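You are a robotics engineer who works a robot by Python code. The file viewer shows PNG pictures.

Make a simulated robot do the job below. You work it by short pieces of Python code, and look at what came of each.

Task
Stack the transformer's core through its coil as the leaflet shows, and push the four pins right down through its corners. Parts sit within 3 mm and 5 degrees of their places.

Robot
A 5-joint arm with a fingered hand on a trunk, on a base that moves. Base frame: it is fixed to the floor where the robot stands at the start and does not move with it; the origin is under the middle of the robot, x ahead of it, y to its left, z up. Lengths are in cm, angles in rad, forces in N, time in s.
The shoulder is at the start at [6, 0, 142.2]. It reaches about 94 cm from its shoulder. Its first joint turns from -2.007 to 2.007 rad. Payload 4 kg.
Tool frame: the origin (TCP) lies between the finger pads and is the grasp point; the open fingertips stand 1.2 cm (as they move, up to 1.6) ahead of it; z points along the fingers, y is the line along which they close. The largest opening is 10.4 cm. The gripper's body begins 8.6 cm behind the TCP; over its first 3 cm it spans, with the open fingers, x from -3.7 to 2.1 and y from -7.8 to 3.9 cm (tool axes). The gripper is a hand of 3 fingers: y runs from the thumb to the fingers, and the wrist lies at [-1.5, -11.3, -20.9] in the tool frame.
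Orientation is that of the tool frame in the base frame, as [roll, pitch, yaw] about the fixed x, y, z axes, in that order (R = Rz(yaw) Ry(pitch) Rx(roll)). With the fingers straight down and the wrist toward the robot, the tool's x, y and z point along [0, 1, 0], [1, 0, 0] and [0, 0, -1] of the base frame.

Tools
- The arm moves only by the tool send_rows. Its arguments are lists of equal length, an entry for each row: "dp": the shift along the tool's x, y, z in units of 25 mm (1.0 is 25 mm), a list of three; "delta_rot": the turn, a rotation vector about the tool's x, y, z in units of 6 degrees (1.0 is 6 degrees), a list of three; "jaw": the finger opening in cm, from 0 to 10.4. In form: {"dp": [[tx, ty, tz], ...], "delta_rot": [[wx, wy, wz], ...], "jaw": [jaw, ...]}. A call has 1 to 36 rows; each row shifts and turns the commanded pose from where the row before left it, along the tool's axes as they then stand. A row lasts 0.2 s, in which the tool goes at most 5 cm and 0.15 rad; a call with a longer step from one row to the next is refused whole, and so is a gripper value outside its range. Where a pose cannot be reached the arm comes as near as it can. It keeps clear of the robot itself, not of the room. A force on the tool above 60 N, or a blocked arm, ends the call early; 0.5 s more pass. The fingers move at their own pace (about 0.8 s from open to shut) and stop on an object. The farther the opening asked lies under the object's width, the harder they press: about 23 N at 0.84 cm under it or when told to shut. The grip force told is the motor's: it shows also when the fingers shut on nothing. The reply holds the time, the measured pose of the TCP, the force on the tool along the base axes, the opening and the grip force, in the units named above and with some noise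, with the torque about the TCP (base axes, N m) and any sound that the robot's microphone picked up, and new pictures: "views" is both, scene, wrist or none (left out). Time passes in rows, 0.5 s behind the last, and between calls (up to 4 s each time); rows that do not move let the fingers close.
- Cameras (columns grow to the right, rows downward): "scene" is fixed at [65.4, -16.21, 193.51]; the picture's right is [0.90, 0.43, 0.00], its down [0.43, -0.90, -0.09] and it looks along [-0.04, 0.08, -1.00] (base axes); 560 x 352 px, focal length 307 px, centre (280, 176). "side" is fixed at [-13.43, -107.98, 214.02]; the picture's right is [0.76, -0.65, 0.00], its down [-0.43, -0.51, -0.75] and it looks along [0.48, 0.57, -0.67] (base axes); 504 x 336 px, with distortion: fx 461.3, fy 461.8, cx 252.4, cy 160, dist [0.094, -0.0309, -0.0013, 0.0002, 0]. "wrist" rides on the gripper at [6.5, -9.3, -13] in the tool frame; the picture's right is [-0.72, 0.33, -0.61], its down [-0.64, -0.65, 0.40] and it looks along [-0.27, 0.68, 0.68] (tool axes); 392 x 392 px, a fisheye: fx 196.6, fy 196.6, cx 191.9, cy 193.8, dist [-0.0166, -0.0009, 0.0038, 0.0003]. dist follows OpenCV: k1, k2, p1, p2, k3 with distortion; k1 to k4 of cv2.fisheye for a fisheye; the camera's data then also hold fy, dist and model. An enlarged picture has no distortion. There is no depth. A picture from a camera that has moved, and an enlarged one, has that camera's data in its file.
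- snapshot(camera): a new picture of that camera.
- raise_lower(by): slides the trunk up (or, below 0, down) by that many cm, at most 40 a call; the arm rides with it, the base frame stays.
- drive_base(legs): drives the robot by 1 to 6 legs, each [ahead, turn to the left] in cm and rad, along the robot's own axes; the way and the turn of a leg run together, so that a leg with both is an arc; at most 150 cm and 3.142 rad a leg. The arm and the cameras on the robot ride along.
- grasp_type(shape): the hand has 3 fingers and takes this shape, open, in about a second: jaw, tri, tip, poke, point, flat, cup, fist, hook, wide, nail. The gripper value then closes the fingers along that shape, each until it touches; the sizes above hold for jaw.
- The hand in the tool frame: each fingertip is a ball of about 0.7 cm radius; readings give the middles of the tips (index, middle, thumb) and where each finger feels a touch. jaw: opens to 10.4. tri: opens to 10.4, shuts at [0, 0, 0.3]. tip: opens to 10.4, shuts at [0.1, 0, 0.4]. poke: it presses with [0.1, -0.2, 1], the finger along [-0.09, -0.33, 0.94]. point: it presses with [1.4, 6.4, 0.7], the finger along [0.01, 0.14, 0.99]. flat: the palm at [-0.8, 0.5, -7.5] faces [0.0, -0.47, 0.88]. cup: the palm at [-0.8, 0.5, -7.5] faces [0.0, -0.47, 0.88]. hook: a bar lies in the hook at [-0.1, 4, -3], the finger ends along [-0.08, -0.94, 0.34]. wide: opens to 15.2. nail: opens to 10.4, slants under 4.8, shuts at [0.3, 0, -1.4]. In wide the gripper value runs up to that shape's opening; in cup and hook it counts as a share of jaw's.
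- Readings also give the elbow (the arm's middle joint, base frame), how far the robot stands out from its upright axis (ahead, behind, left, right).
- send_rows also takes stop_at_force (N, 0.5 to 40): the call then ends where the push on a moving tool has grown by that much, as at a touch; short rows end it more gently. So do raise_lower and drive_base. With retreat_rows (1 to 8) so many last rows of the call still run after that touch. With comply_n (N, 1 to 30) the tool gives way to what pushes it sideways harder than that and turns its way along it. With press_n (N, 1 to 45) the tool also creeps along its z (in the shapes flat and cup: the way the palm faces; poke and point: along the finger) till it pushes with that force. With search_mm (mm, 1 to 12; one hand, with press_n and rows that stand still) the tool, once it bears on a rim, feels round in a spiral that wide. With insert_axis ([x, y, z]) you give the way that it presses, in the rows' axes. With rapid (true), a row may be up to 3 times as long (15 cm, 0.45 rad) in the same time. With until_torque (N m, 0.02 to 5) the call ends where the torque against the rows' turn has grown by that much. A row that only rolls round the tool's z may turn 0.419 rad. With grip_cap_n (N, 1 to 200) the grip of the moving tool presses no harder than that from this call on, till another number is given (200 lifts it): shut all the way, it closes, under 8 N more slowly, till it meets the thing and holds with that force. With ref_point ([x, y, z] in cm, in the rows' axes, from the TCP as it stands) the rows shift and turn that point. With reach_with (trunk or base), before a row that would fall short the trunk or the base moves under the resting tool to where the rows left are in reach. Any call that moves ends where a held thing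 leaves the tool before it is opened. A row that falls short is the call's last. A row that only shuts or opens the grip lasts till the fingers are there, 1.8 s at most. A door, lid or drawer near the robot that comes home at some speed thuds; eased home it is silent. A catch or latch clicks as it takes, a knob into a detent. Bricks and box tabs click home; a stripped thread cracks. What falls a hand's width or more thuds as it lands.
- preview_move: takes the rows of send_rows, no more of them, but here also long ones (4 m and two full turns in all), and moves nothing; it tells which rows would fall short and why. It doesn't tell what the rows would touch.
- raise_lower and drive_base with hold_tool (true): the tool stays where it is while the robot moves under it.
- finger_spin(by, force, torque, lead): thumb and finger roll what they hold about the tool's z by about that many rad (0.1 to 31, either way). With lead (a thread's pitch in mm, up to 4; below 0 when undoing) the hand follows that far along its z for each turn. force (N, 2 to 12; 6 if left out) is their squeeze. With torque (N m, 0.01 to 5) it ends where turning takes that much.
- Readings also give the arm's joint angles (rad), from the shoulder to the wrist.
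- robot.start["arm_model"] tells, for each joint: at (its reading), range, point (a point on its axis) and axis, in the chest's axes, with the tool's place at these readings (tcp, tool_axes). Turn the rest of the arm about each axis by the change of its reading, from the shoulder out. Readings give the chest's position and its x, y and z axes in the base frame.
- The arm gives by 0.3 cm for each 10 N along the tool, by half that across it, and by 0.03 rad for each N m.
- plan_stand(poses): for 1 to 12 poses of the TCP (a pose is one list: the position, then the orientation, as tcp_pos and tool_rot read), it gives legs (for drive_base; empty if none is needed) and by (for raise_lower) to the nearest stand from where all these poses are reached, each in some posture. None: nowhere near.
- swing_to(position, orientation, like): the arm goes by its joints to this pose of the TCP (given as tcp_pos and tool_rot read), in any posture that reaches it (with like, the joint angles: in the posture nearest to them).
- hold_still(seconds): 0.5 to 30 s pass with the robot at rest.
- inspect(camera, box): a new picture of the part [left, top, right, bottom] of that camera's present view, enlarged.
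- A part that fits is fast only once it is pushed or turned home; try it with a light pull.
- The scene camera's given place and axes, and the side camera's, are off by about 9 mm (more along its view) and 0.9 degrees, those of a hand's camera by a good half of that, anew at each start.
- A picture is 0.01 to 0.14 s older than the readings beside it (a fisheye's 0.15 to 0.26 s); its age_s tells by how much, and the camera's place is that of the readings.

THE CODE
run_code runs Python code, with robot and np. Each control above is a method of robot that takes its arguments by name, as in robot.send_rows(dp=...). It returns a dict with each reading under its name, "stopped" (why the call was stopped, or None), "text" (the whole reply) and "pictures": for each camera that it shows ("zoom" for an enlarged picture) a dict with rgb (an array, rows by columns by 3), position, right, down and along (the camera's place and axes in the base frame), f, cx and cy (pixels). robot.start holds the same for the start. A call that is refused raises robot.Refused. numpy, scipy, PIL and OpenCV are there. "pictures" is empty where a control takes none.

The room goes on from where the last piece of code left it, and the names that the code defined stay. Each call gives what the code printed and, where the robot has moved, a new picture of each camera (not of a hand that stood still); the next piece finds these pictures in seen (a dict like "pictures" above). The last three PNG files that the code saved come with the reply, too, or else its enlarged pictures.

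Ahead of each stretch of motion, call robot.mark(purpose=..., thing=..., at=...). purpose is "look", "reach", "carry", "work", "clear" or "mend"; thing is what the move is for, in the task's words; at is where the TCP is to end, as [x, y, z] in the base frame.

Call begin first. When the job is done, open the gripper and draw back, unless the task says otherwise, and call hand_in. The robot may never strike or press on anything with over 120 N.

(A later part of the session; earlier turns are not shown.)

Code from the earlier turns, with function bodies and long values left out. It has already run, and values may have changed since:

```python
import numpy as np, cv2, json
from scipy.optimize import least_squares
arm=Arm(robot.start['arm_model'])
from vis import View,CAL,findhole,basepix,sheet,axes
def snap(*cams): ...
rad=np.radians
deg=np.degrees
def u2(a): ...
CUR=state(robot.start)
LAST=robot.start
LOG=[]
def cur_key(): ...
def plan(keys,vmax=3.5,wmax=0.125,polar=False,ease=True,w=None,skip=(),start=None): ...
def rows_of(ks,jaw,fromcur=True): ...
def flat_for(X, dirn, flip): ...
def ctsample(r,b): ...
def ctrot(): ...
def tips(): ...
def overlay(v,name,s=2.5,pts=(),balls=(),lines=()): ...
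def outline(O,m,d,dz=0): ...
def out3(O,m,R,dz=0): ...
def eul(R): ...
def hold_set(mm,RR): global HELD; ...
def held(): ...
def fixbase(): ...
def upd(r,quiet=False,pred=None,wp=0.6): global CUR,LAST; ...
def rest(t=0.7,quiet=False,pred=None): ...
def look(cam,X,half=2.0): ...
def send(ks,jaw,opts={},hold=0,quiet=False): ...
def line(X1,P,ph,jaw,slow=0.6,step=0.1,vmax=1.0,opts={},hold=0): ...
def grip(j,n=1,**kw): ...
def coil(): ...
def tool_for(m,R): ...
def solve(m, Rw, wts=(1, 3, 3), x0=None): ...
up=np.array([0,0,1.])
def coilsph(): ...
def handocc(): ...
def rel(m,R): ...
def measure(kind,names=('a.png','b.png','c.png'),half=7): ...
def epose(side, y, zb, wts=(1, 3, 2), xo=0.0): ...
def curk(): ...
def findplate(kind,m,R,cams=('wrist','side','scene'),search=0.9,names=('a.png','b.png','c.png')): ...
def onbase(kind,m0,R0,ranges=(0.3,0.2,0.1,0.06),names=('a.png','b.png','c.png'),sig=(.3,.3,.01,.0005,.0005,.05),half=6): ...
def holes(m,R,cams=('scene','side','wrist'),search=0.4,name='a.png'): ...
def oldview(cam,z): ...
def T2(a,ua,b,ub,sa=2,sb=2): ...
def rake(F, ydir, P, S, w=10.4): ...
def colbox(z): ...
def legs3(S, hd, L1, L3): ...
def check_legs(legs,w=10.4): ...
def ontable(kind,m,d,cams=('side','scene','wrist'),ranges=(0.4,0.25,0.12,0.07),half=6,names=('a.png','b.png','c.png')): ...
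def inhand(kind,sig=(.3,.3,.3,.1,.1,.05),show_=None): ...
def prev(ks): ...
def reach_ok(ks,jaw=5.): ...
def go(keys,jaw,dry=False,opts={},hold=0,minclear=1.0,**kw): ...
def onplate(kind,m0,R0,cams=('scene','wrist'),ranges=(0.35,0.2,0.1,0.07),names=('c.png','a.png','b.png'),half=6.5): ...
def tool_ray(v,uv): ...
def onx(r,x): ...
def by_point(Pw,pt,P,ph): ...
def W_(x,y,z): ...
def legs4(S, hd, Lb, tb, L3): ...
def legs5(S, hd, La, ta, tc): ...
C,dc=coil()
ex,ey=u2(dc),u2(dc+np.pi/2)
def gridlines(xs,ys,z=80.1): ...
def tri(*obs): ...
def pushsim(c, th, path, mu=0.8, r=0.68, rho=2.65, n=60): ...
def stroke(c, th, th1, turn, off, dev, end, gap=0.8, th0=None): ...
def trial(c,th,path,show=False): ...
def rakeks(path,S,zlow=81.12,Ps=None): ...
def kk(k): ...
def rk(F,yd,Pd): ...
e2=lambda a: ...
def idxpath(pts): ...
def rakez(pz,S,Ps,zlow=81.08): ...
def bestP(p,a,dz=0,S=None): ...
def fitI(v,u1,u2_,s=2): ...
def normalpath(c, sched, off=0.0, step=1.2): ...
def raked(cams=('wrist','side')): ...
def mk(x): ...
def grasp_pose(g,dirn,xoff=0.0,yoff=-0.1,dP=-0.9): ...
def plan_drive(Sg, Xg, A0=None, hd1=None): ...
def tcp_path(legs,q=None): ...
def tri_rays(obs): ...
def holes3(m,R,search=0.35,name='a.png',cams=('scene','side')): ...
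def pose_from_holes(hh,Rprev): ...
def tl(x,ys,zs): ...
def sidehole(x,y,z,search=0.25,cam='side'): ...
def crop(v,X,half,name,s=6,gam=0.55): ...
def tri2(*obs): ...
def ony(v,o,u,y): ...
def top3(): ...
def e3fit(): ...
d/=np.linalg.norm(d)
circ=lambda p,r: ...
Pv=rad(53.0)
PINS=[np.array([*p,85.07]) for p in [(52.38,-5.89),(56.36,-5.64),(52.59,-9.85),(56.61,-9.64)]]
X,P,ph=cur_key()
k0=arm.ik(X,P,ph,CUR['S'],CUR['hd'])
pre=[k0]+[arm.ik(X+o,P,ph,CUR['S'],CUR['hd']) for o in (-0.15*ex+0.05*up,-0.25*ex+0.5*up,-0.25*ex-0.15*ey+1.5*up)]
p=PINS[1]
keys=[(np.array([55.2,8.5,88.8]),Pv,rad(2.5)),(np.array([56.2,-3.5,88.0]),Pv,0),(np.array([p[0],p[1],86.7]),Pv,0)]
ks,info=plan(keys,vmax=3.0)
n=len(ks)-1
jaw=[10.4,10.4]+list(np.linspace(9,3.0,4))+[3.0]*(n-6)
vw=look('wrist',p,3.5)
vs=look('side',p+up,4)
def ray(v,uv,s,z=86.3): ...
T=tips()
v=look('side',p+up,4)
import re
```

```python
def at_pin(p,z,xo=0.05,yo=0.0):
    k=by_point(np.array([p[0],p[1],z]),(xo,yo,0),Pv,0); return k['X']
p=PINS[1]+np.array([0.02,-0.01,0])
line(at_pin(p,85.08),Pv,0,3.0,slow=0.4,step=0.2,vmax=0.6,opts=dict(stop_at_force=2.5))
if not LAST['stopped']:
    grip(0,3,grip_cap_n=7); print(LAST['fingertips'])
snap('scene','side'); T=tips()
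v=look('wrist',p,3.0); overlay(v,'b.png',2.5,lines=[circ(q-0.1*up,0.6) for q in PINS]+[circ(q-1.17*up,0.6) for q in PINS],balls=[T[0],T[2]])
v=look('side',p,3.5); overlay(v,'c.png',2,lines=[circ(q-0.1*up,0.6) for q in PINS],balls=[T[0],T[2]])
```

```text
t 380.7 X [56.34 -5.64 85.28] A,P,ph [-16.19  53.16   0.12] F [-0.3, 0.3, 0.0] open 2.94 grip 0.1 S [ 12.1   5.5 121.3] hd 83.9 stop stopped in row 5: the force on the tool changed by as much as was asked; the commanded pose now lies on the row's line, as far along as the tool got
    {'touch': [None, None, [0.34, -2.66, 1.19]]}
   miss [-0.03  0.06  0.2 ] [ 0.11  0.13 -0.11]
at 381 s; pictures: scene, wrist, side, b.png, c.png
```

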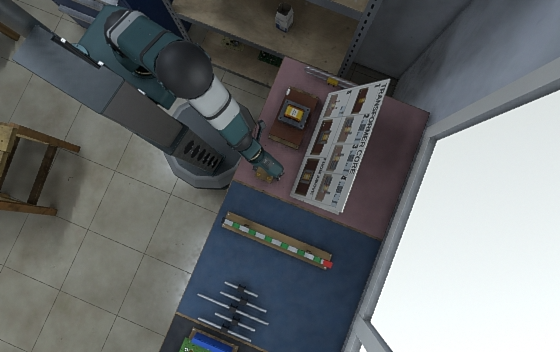

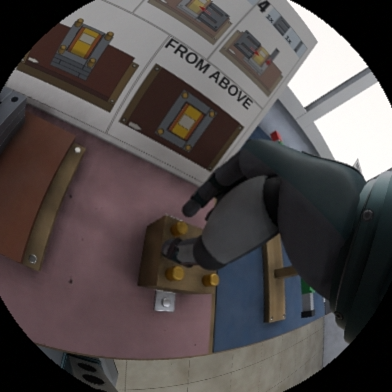

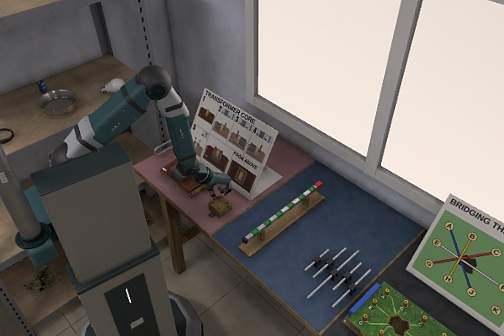

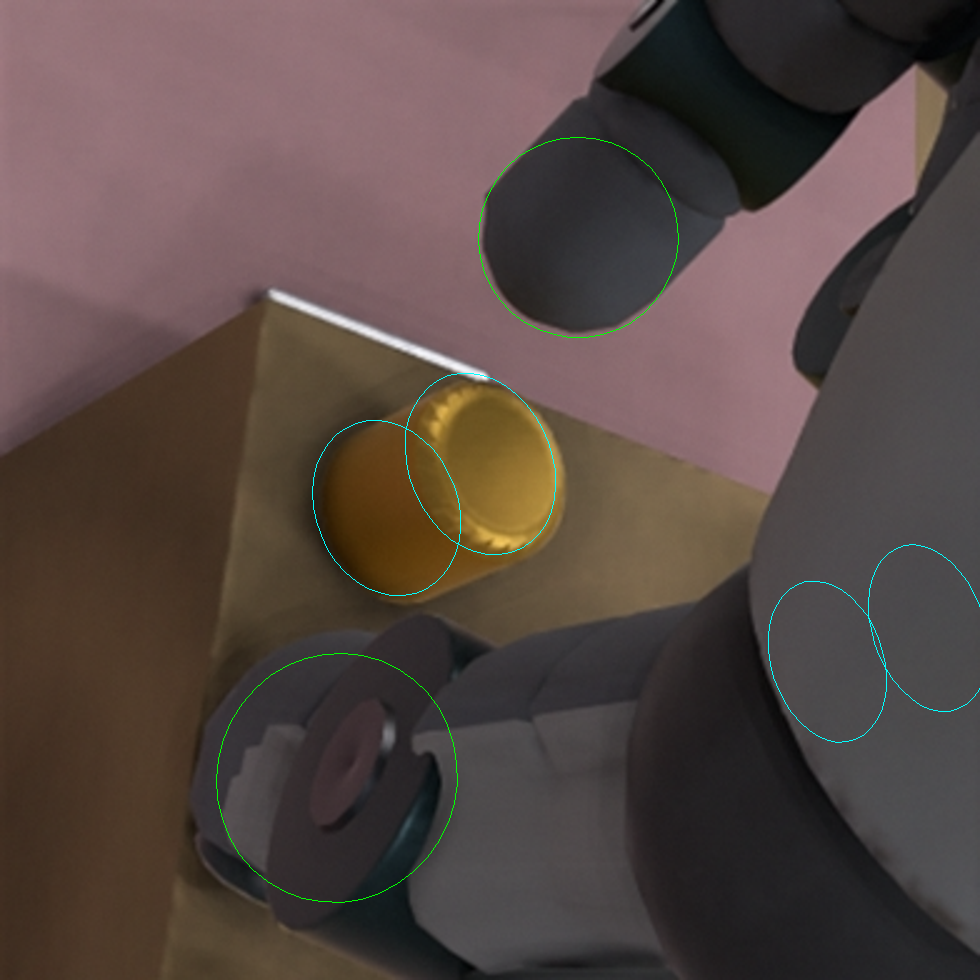

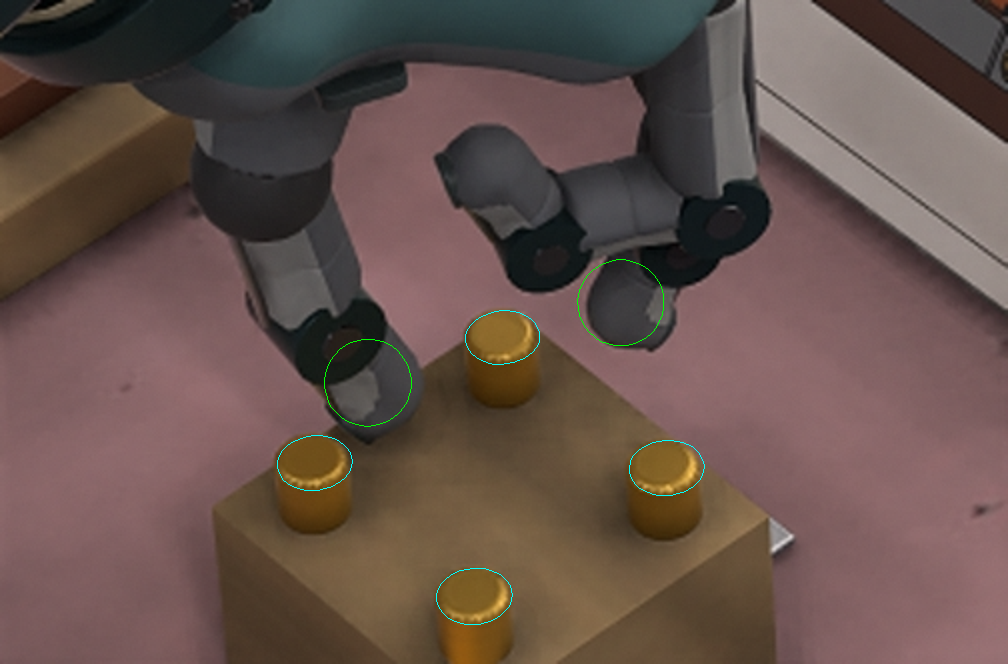

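```python
X,P,ph=cur_key()
k0=arm.ik(X,P,ph,CUR['S'],CUR['hd']); k1=arm.ik(X-0.07*k0['R'][:,0]-0.04*up,Pv,0,CUR['S'],CUR['hd'])
send([k0,k1],0,opts=dict(grip_cap_n=7),hold=4); print(LAST['fingertips'])
snap('scene','side'); T=tips()
v=look('wrist',p,3.0); overlay(v,'b.png',2.5,lines=[circ(q-0.1*up,0.6) for q in PINS]+[circ(q-1.17*up,0.6) for q in PINS],balls=[T[0],T[2]])
v=look('side',p,3.5); overlay(v,'c.png',2,lines=[circ(q-0.1*up,0.6) for q in PINS],balls=[T[0],T[2]])
```

```text
t 382.1 X [56.32 -5.7  85.26] A,P,ph [-16.2   53.02   0.03] F [-0.5, 0.1, 2.7] open 0.51 grip 7.2 S [ 12.1   5.6 121.3] hd 83.9 stop None
    {'mean force': [-1.03, 0.32, 3.6], 'touch': [[0.12, 0.73, 0.72], None, [0.12, -0.89, 0.62]]}
   miss [0.01 0.03 0.11] [ 0.02  0.02 -0.02]
[[0.15, 1.06, 0.32], [-0.96, -0.41, -4.84], [0.03, -1.39, 0.26]]
at 382 s; pictures: scene, wrist, side, b.png, c.png
```

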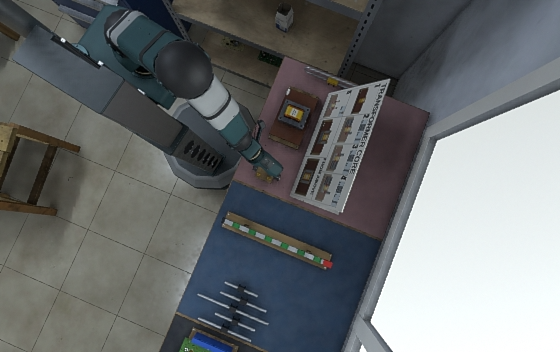

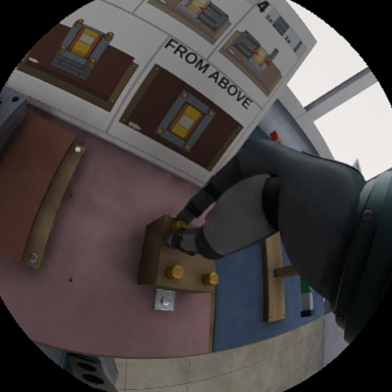

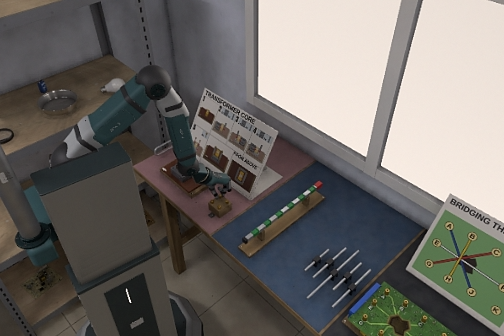

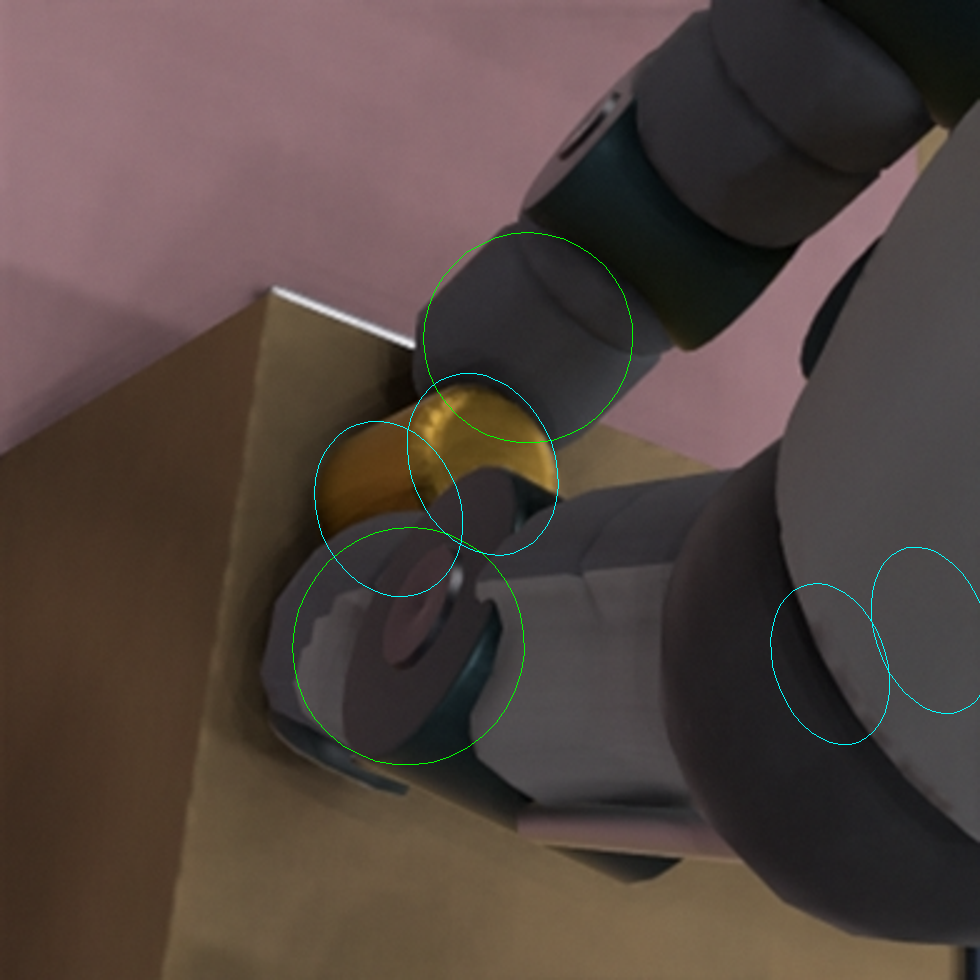

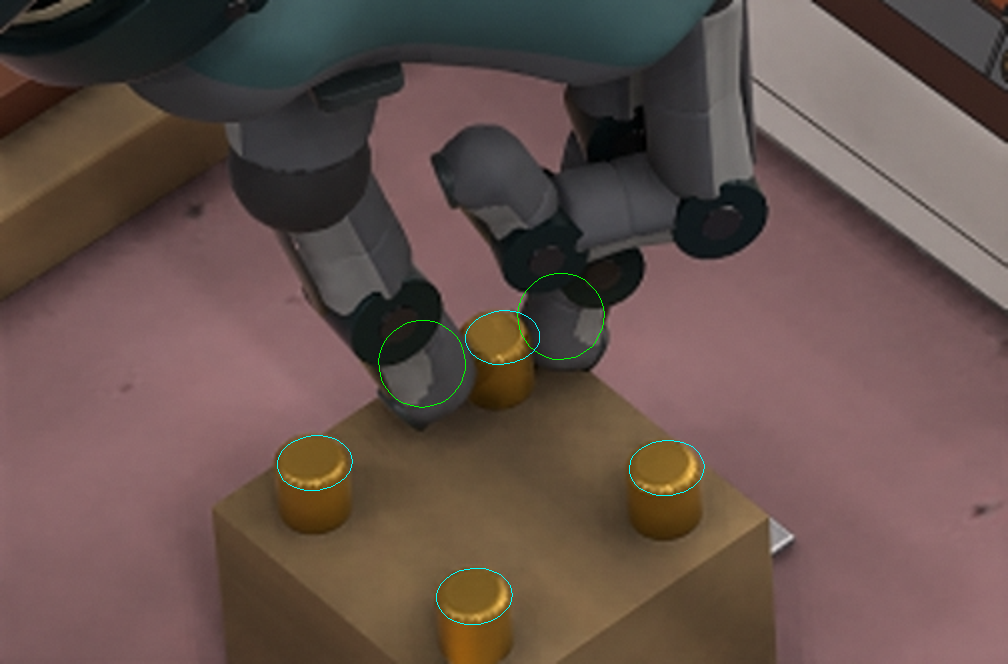

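```python
robot.mark(purpose='carry',thing='first pin',at=list(W_(4,-3.2,4.4).round(1)))
X,P,ph=cur_key(); Xg1=X.copy()
ks=[arm.ik(X+dz*up,Pv,0,CUR['S'],CUR['hd']) for dz in (0,0.3,0.8,1.6,2.5,3.4,4.3,5.0,5.4)]
send(ks,0,hold=2); print(LAST['fingertips'])
snap('scene','side'); T=tips(); q=p+(CUR['X']-Xg1)+0.1*up
def pinlines(top,d=-up,L=3.2): return [circ(top+0.1*d,0.6),circ(top+1.17*d,0.6),np.array([top+1.17*d,top+(1.17+L)*d])]
v=look('wrist',q-2.2*up,3.2); overlay(v,'b.png',2.5,lines=pinlines(q),balls=[T[0],T[2]])
v=look('side',q-2.2*up,3.5); overlay(v,'c.png',2,lines=pinlines(q),balls=[T[0],T[2]])
```

```text
t 384.2 X [56.32 -5.71 90.65] A,P,ph [-16.21  53.02   0.  ] F [0.6, 0.5, -0.6] open 0.49 grip 7.5 S [ 12.2   5.6 121.3] hd 83.9 stop None
    {'mean force': [-0.19, 0.08, -0.01], 'touch': [[-0.05, 0.58, 0.43], None, [0.12, -0.66, 0.35]]}
   miss [-0.   -0.02 -0.03] [ 0.01  0.02 -0.02]
[[0.15, 1.06, 0.32], [-0.95, -0.16, -5.91], [0.04, -1.19, 0.32]]
at 384 s; pictures: scene, wrist, side, b.png, c.png
```

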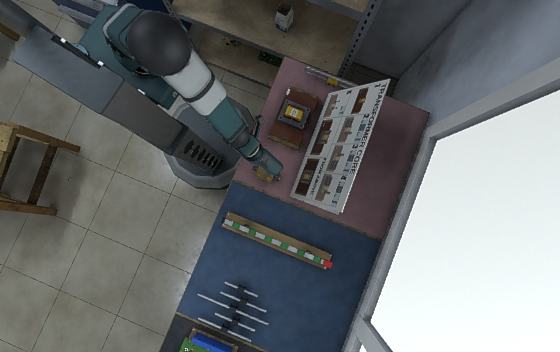

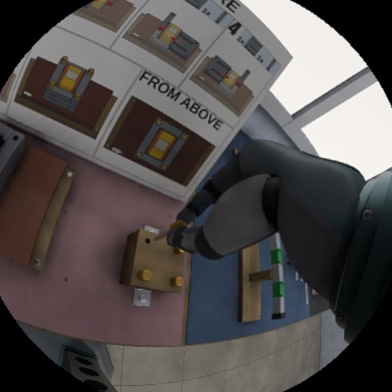

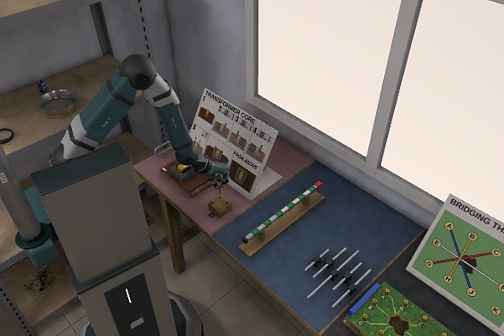

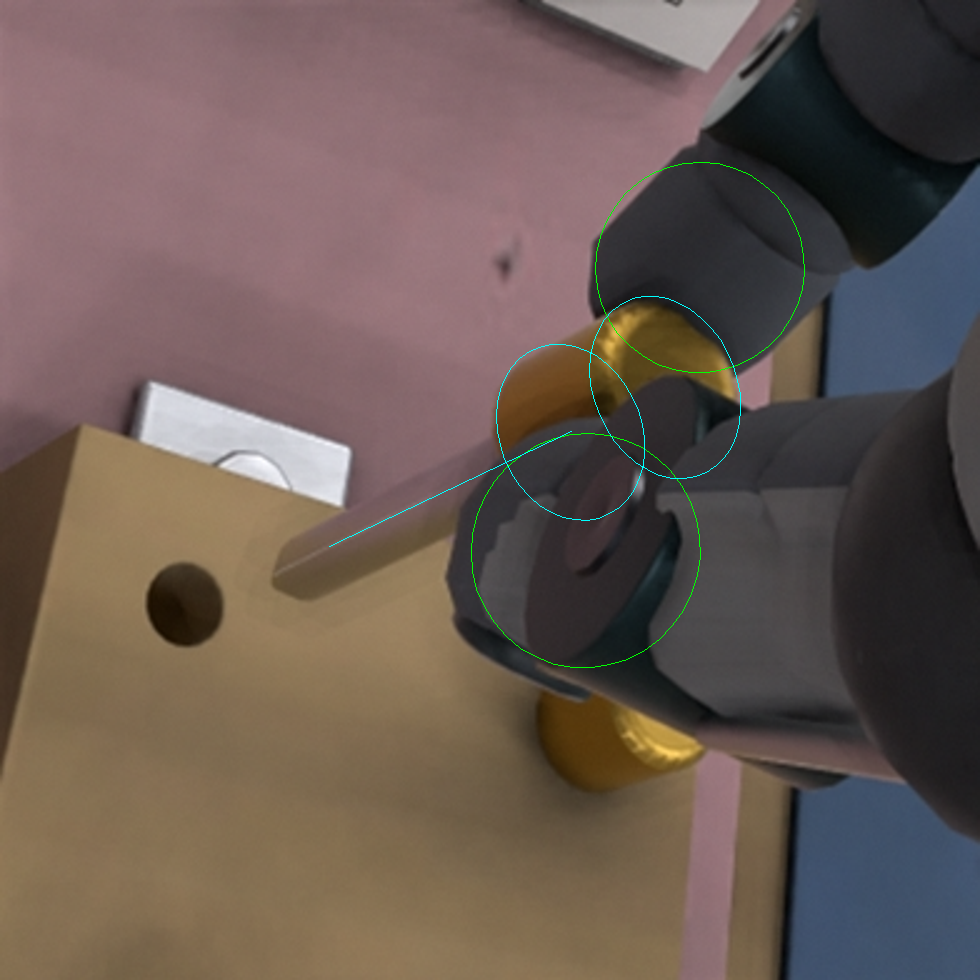

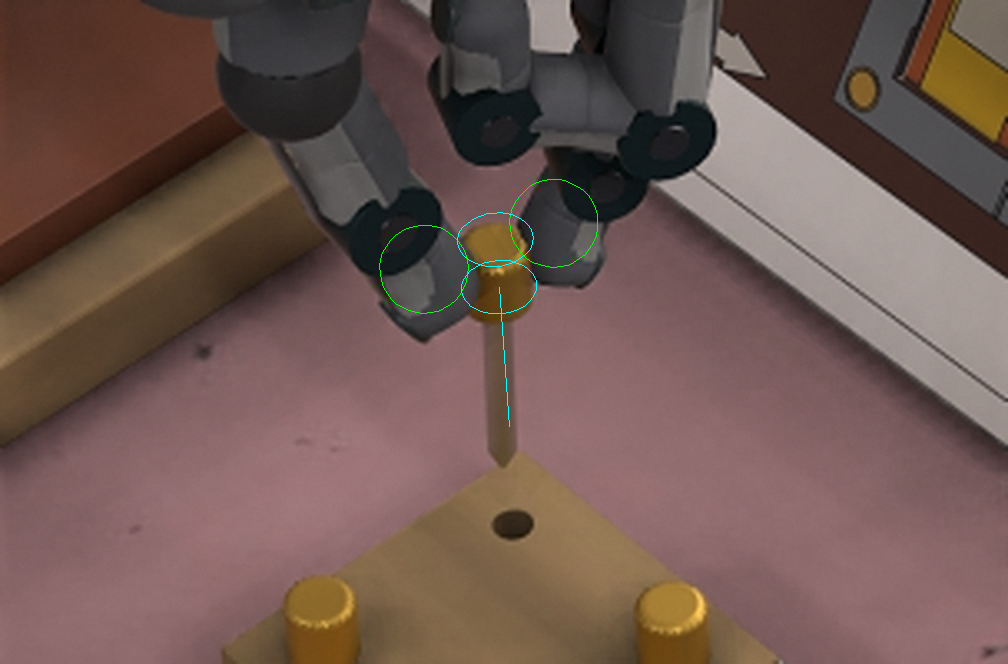

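```python
vw=look('wrist',q-2.2*up,3.2); vs=look('side',q-2.2*up,3.5)
def ray(v,uv,s,z=86.3): return (v.pose()[0], v.onz(np.array(uv,float)/s-0.5,z))
tip,e=tri_rays([ray(vw,(273,583),2.5),ray(vs,(504,468),2)]); print(tip,e,CUR['R'].T@(tip-CUR['X']))
def colorgrad(v,P0,nrm,rng,n=41):
    # strongest colour edge along the image normal; returns offset in px
    im=gaussian_filter(v.rgb.astype(float),(0.8,0.8,0)); t=np.linspace(-rng,rng,n); pts=P0[:,None,:]+t[None,:,None]*nrm[:,None,:]
    c=np.stack([map_coordinates(im[...,j],[pts[...,1],pts[...,0]],order=1,mode='nearest') for j in range(3)],-1)
    g=np.linalg.norm(np.gradient(c,axis=1),axis=2); g2=np.maximum(g-0.6*g.max(1,keepdims=True),0)+1e-9
    j=g.argmax(1); w=g2*(np.abs(np.arange(n)[None]-j[:,None])<=n//6)
    return (w*t).sum(1)/w.sum(1), g.max(1)/(t[1]-t[0])
PL=dict(H=1.2,L=3.9,cone=0.5,r=0.25)
def pinmodel(v,top,d,smin=0.3):
    o=v.pose()[0]; H,L,cn,r=PL['H'],PL['L'],PL['cone'],PL['r']; mid=top+3*d; w=mid-o; w/=np.linalg.norm(w); s=np.cross(d,w); s/=np.linalg.norm(s); f=np.cross(s,d); f*=np.sign(f@-w)
    L_=[]
    for sg in (-1,1):
        L_.append(np.array([top+(H+smin)*d+sg*r*s,top+(H+L-cn)*d+sg*r*s,top+(H+L)*d+sg*0.03*s]))
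        L_.append(np.array([top+0.15*d+sg*0.6*s,top+(H-0.05)*d+sg*0.6*s]))
    a=np.linspace(0,np.pi,20); L_.append(top+(H-0.03)*d+0.6*(np.cos(a)[:,None]*s+np.sin(a)[:,None]*f))
    a=np.linspace(0,2*np.pi,30); L_.append(top+0.43*(np.cos(a)[:,None]*s+np.sin(a)[:,None]*f))
    return L_,s
def fitshaft(views,top,d,smins,rngs=(0.15,0.08,0.05),tiprays=None):
    H,L,cn,r=PL['H'],PL['L'],PL['cone'],PL['r']; top=np.array(top,float); d=np.array(d,float)
    for rg in rngs:
        obs=[]
        for v,sm in zip(views,smins):
            _,s=pinmodel(v,top,d); ss=np.linspace(H+sm[0],H+sm[1],14)
            for sg in (-1,1):
                Pw=top+ss[:,None]*d+sg*r*s; u0=v.proj(Pw); t_=v.proj(Pw+0.1*d)-u0; nn=np.c_[-t_[:,1],t_[:,0]]; nn/=np.linalg.norm(nn,axis=1)[:,None]
                sc=np.abs(((v.proj(Pw+s)-u0)*nn).sum(1)).mean(); off,g=colorgrad(v,u0,nn,rg*sc)
                obs.append((v,ss,sg,s,u0+off[:,None]*nn,nn,sc,np.clip(g/2,0.05,1)))
        def un(x):
            dd=d+np.array([x[2],x[3],0]); dd/=np.linalg.norm(dd); return top+np.array([x[0],x[1],0]),dd
        def f(x):
            t,dd=un(x); return np.concatenate([w*((v.proj(t+ss[:,None]*dd+sg*(r+x[4])*s)-uv)*nn).sum(1)/sc for v,ss,sg,s,uv,nn,sc,w in obs]+[x[:2]*0.02,x[2:4]*0.02,[x[4]*0.1]])
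        so=least_squares(f,np.zeros(5),loss='soft_l1',f_scale=0.01); top,d=un(so.x)
    return top,d,r+so.x[4],np.sqrt(np.mean(so.fun**2))
d0=(tip-q)/np.linalg.norm(tip-q); top=tip-5.1*d0
top,d,rr_,rms=fitshaft([vw,vs],top,d0,[(1.7,3.3),(0.8,3.2)]); print(top,d,rr_,rms,'tip',top+5.1*d, 'tool top',CUR['R'].T@(top-CUR['X']),'tool d',CUR['R'].T@d)
overlay(vw,'b.png',2.5,lines=pinmodel(vw,top,d)[0]); overlay(vs,'c.png',2,lines=pinmodel(vs,top,d)[0])
```

```text
[56.256 -5.654 85.344] 0.04019317989365287 [ 0.033 -0.076  5.311]
Traceback (most recent call last):
  File "code208", line 38, in <module>
    top,d,rr_,rms=fitshaft([vw,vs],top,d0,[(1.7,3.3),(0.8,3.2)]); print(top,d,rr_,rms,'tip',top+5.1*d, 'tool top',CUR['R'].T@(top-CUR['X']),'tool d',CUR['R'].T@d)
                  ~~~~~~~~^^^^^^^^^^^^^^^^^^^^^^^^^^^^^^^^^^^^^^
  File "code208", line 29, in fitshaft
    sc=np.abs(((v.proj(Pw+s)-u0)*nn).sum(1)).mean(); off,g=colorgrad(v,u0,nn,rg*sc)
                                                           ~~~~~~~~~^^^^^^^^^^^^^^^
  File "code208", line 6, in colorgrad
    im=gaussian_filter(v.rgb.astype(float),(0.8,0.8,0)); t=np.linspace(-rng,rng,n); pts=P0[:,None,:]+t[None,:,None]*nrm[:,None,:]
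       ^^^^^^^^^^^^^^^
NameError: name 'gaussian_filter' is not defined
at 384 s; pictures: 1365_zoom.png, 1366_zoom.png
```

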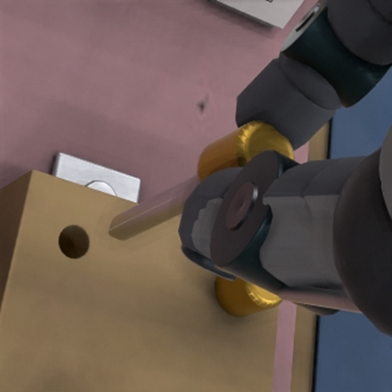

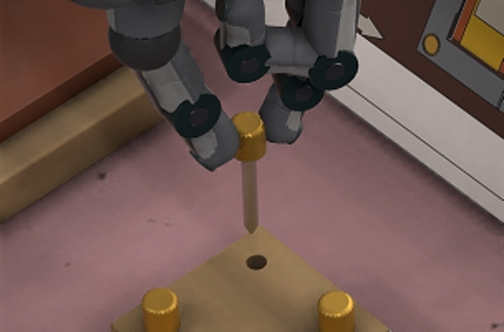

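```python
from scipy.ndimage import gaussian_filter, map_coordinates
top=tip-5.1*d0
top,d,rr_,rms=fitshaft([vw,vs],top,d0,[(1.7,3.3),(0.8,3.2)]); print(top,d,rr_,rms,'tip',top+5.1*d, 'tool top',CUR['R'].T@(top-CUR['X']),'tool d',CUR['R'].T@d)
overlay(vw,'b.png',2.5,lines=pinmodel(vw,top,d)[0]); overlay(vs,'c.png',2,lines=pinmodel(vs,top,d)[0])
```

```text
[56.362 -5.67  90.442] [-0.028  0.015 -1.   ] 0.24005806733785479 0.013253429822217827 tip [56.222 -5.593 85.345] tool top [0.047 0.029 0.212] tool d [ 0.007 -0.03   1.   ]
at 384 s; pictures: b.png, c.png
```

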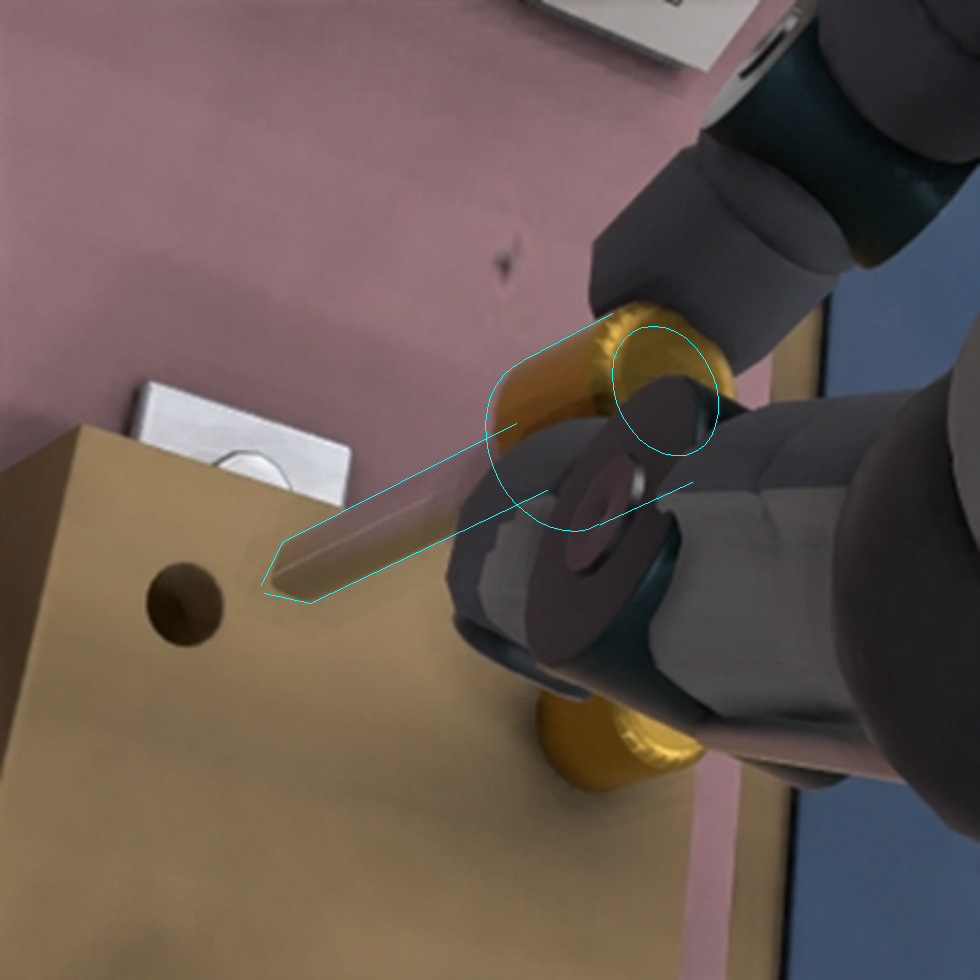

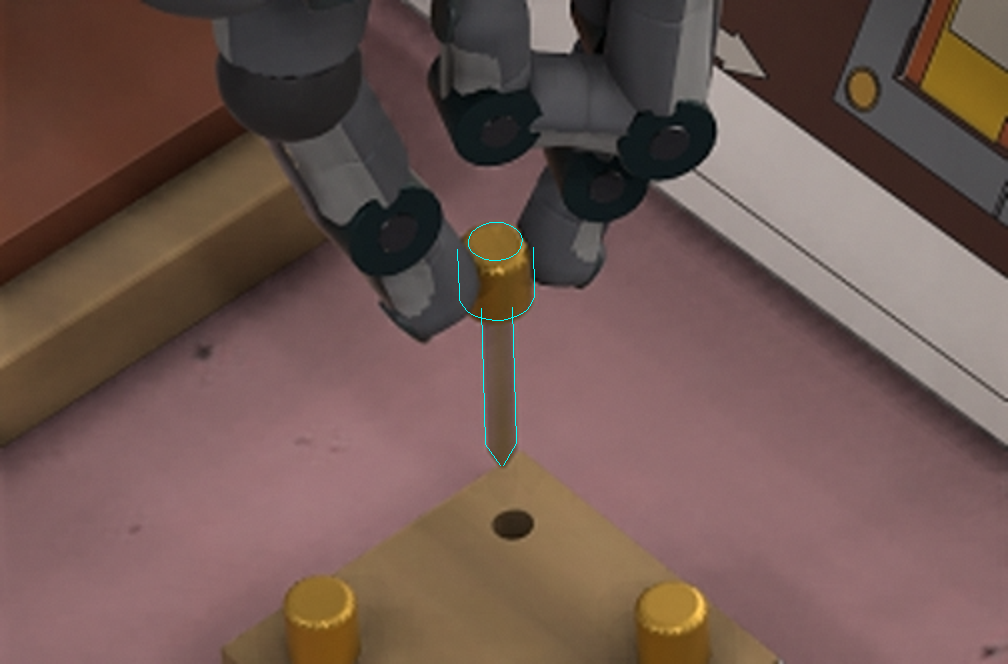

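```python
def pin_set(top,d):
    global PIN; PIN=(CUR['R'].T@(top-CUR['X']),CUR['R'].T@d)
def pin_now(): return CUR['X']+CUR['R']@PIN[0],CUR['R']@PIN[1]
LP=5.05
def pin_pose(tipw,gain=1.0,s=LP):
    dd=np.array([PIN[1][0]*gain,PIN[1][1]*gain,1.]); dd/=np.linalg.norm(dd); pt=PIN[0]+s*PIN[1]
    so=least_squares(lambda x:(by_point(tipw,pt,x[0],x[1])['R']@dd)[:2],[Pv,0]); k=by_point(tipw,pt,*so.x); return k
pin_set(top+0.04*up,d)
k=pin_pose(W_(4.04,-3.2,3.55)); print(k['X'],deg([k['P'],k['ph']]))
X,P,ph=cur_key()
keys=[(X+np.array([0.2,2.5,1.3]),P,ph),(k['X']+np.array([-0.3,-3.0,0.6]),k['P'],k['ph']),(k['X'],k['P'],k['ph'])]
go(keys,0,vmax=2.5,hold=2,w=1.2)
def pin_look(hole,smins=[(1.7,3.2),(0.8,3.1)],cams=('wrist','side'),half=(3.2,3.5)):
    snap('scene','side'); t0,d0=pin_now(); vv=[look(c,t0-3*up,h) for c,h in zip(cams,half)]
    t,d,r_,rms=fitshaft(vv,t0,d0,smins); print('top',rel(t,np.eye(3))[0],'tip',rel(t+LP*d,np.eye(3))[0],'lean',deg(Rz(dc).T@d)[:2].round(1),'r',round(r_,3),round(rms,3),'in tool',(CUR['R'].T@(t-CUR['X'])).round(2),(CUR['R'].T@d).round(3))
    for v,n,s in zip(vv,('b.png','c.png'),(2.5,2)): overlay(v,n,s,lines=pinmodel(v,t,d)[0]+[circ(hole,0.34)])
    return t,d
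t,d=pin_look(W_(4.10,-3.2,3))
```

```text
[58.818 12.259 91.773] [51.263 -0.604]
{'n': 9, 'ok': True, 'clear': (4.2, 'coil'), 'zmin': np.float64(90.65), 'Dmax': np.float64(36.3), 'q': array([ 1.35,  0.65,  0.  ,  2.26,  0.  , -0.45, -0.01])}
t 386.6 X [58.81 12.24 91.76] A,P,ph [ 6.36 51.26 -0.68] F [1.0, 1.6, 0.1] open 0.49 grip 6.8 S [ 12.2   5.5 121.3] hd 83.9 stop None
    {'mean force': [0.16, 0.14, -0.18], 'touch': [[0.02, 0.56, 0.38], None, [0.06, -0.62, 0.26]]}
   miss [-0.04 -0.08 -0.08] [-0.05 -0.    0.05]
top [ 4.02  -3.154  8.583] tip [ 4.06  -3.254  3.534] lean [ 0.5 -1.1] r 0.24 0.019 in tool [0.11 0.02 0.17] [-0.013 -0.024  1.   ]
at 387 s; pictures: scene, wrist, side, b.png, c.png
```

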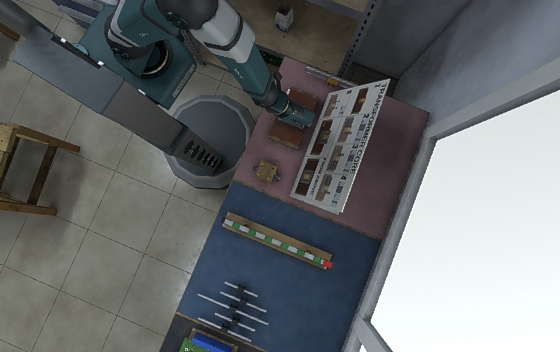

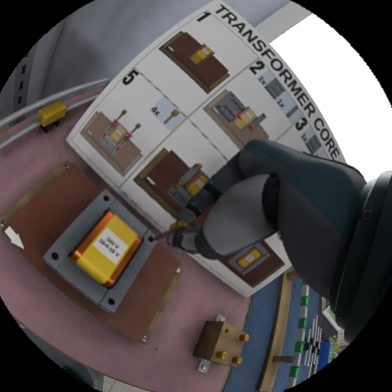

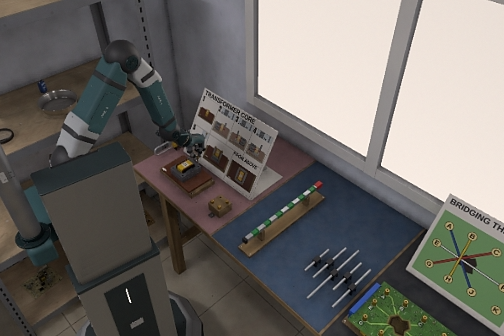

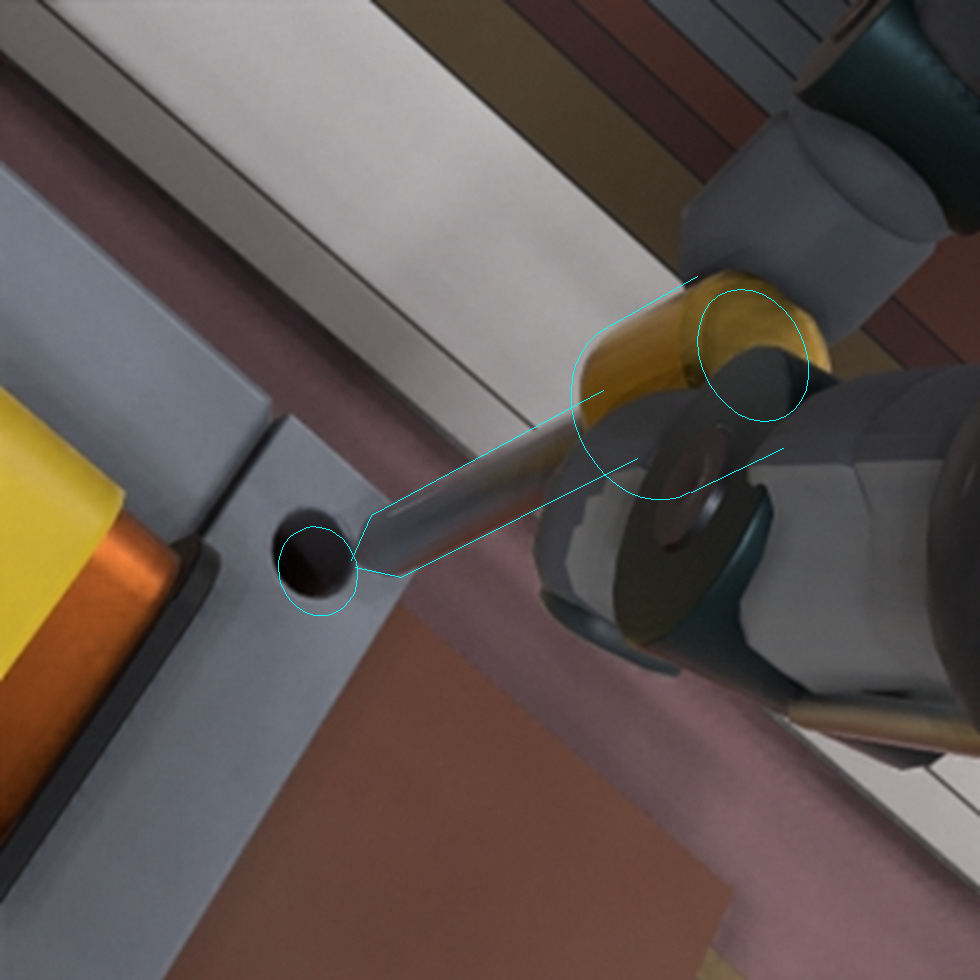

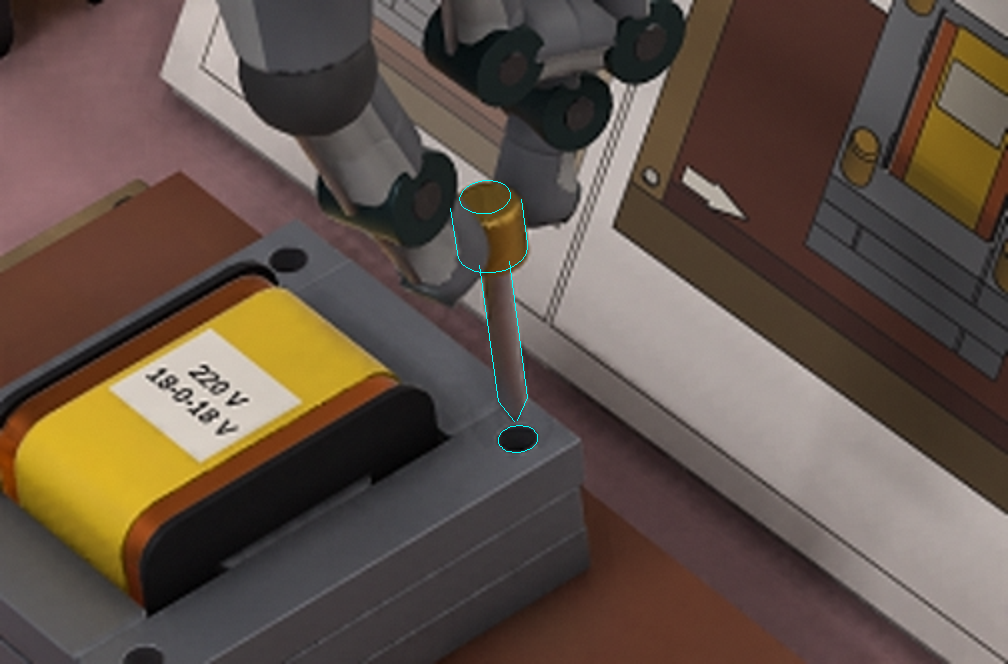

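```python
def pin_look(hole,smins=[(1.7,3.2),(0.8,3.1)],cams=('wrist','side'),half=(3.2,3.5),anchor=None):
    snap('scene','side'); t0,d0=pin_now(); vv=[look(c,t0-3*up,h) for c,h in zip(cams,half)]
    an=hole if anchor is None else anchor
    va=look('wrist',an,2.0); f=findhole(va,an,search=0.35); off=an-f['C']; print('wrist offset',(Rz(dc).T@off).round(3),round(f['rms'],3),round(f['con'],2))
    if f['rms']>0.035: off=off*0
    vv[0].og=vv[0].og+off
    t,d,r_,rms=fitshaft(vv,t0+off,d0,smins); print('top',rel(t,np.eye(3))[0],'tip',rel(t+LP*d,np.eye(3))[0],'lean',deg(Rz(dc).T@d)[:2].round(1),'r',round(r_,3),round(rms,3),'in tool',(CUR['R'].T@(t-off-CUR['X'])).round(2),(CUR['R'].T@d).round(3))
    for v,n,s in zip(vv,('b.png','c.png'),(2.5,2)): overlay(v,n,s,lines=pinmodel(v,t,d)[0]+[circ(hole,0.34)])
    return t,d,off
t,d,off=pin_look(W_(4.10,-3.2,3))
```

```text
wrist offset [-0.079 -0.118  0.   ] 0.009 0.54
top [ 3.939 -3.265  8.583] tip [ 3.981 -3.375  3.535] lean [ 0.5 -1.2] r 0.24 0.017 in tool [0.12 0.02 0.17] [-0.015 -0.023  1.   ]
at 387 s; pictures: b.png, c.png
```

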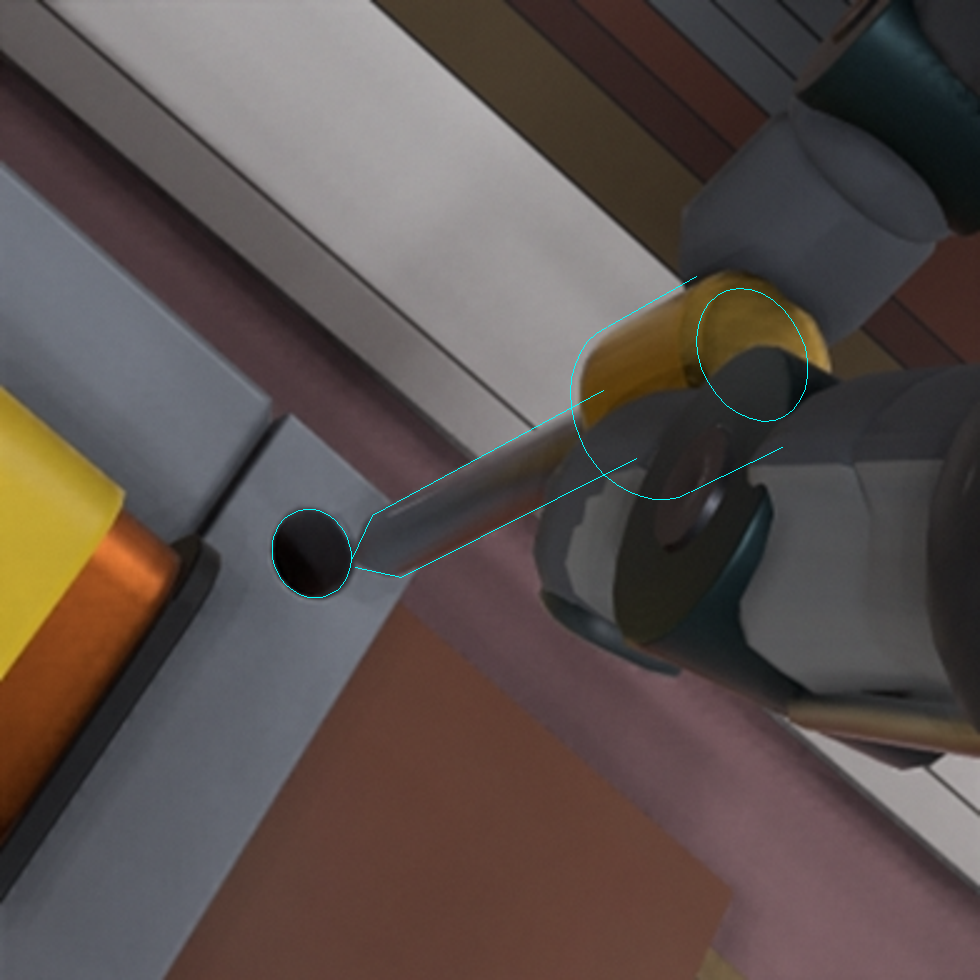

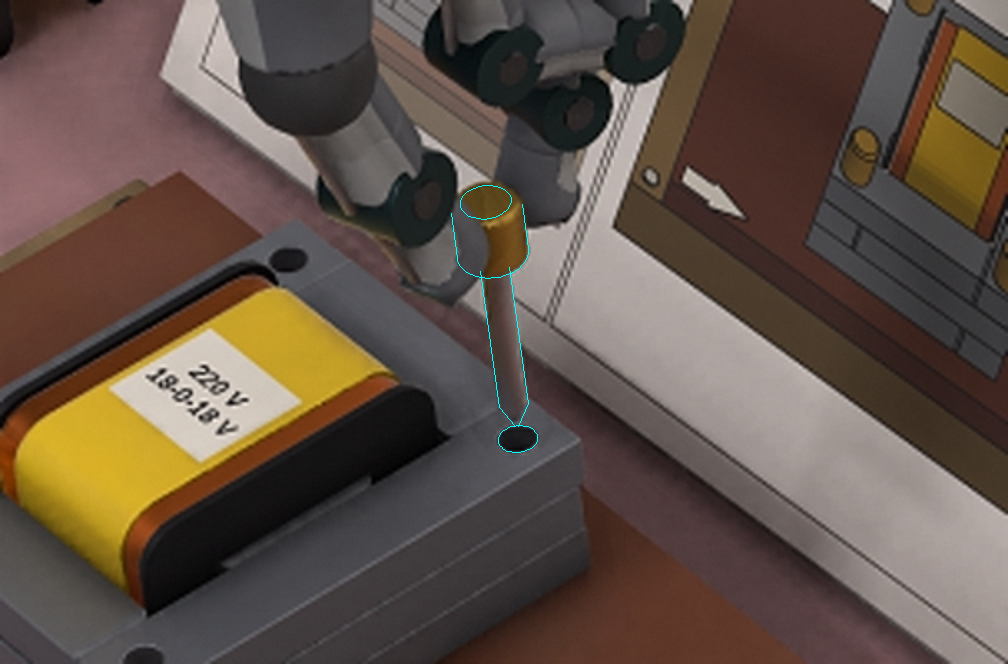

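```python
def pin_insert(hx,hy,t,d,off,zend,f=4,dz=0.0,first=3.15):
    # t,d measured in the world; off: the hand's estimate is short of the truth by off
    pin_set(t-off+dz*up,d); k0=arm.ik(*cur_key(),CUR['S'],CUR['hd'])
    zs=[first]+list(np.linspace(first,zend,int(np.ceil((first-zend)/0.45))+1)[1:])
    ks=[k0]+[pin_pose(W_(hx,hy,z)-off) for z in zs]
    assert all(k['ok'] for k in ks)
    return send(ks,0,opts=dict(stop_at_force=f),hold=2)
robot.mark(purpose='work',thing='first pin',at=list(W_(4,-3.2,4.4).round(1)))
pin_insert(4.04,-3.21,t,d,off,-0.75,dz=0.1,first=3.25)
t1,d1=pin_now(); print('model top',rel(t1+off,np.eye(3))[0],'tip',rel(t1+off+LP*d1,np.eye(3))[0]); print(LAST['fingertips'])
snap('scene','side')
v=look('wrist',W_(4,-3.2,3.6),3.0); v.og=v.og+off; overlay(v,'b.png',2.5,lines=pinmodel(v,t1+off,d1)[0]+[circ(W_(4.0,-3.2,3),0.6)])
v=look('side',W_(4,-3.2,3.6),3.5); overlay(v,'c.png',2,lines=pinmodel(v,t1+off,d1)[0]+[circ(W_(4.0,-3.2,3),0.6)])
```

```text
t 389.4 X [58.9  12.27 87.38] A,P,ph [ 6.23 51.45  1.18] F [-0.3, -0.1, 0.7] open 0.63 grip 7.0 S [ 12.1   5.5 121.3] hd 83.9 stop stopped in row 12: the force on the tool changed by as much as was asked; the commanded pose now lies on the row's line, as far along as the tool got
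    {'mean force': [-1.4, 0.16, 4.25], 'touch': [[0.14, 0.47, 0.44], None, [0.18, -0.81, 0.47]]}
   miss [-0.01 -0.04  0.01] [-0.09 -0.21  0.08]
model top [ 4.03  -3.246  4.305] tip [ 4.048 -3.255 -0.745]
[[0.15, 1.06, 0.32], [-0.95, -0.16, -5.91], [0.04, -1.19, 0.32]]
at 389 s; pictures: scene, wrist, side, b.png, c.png
```

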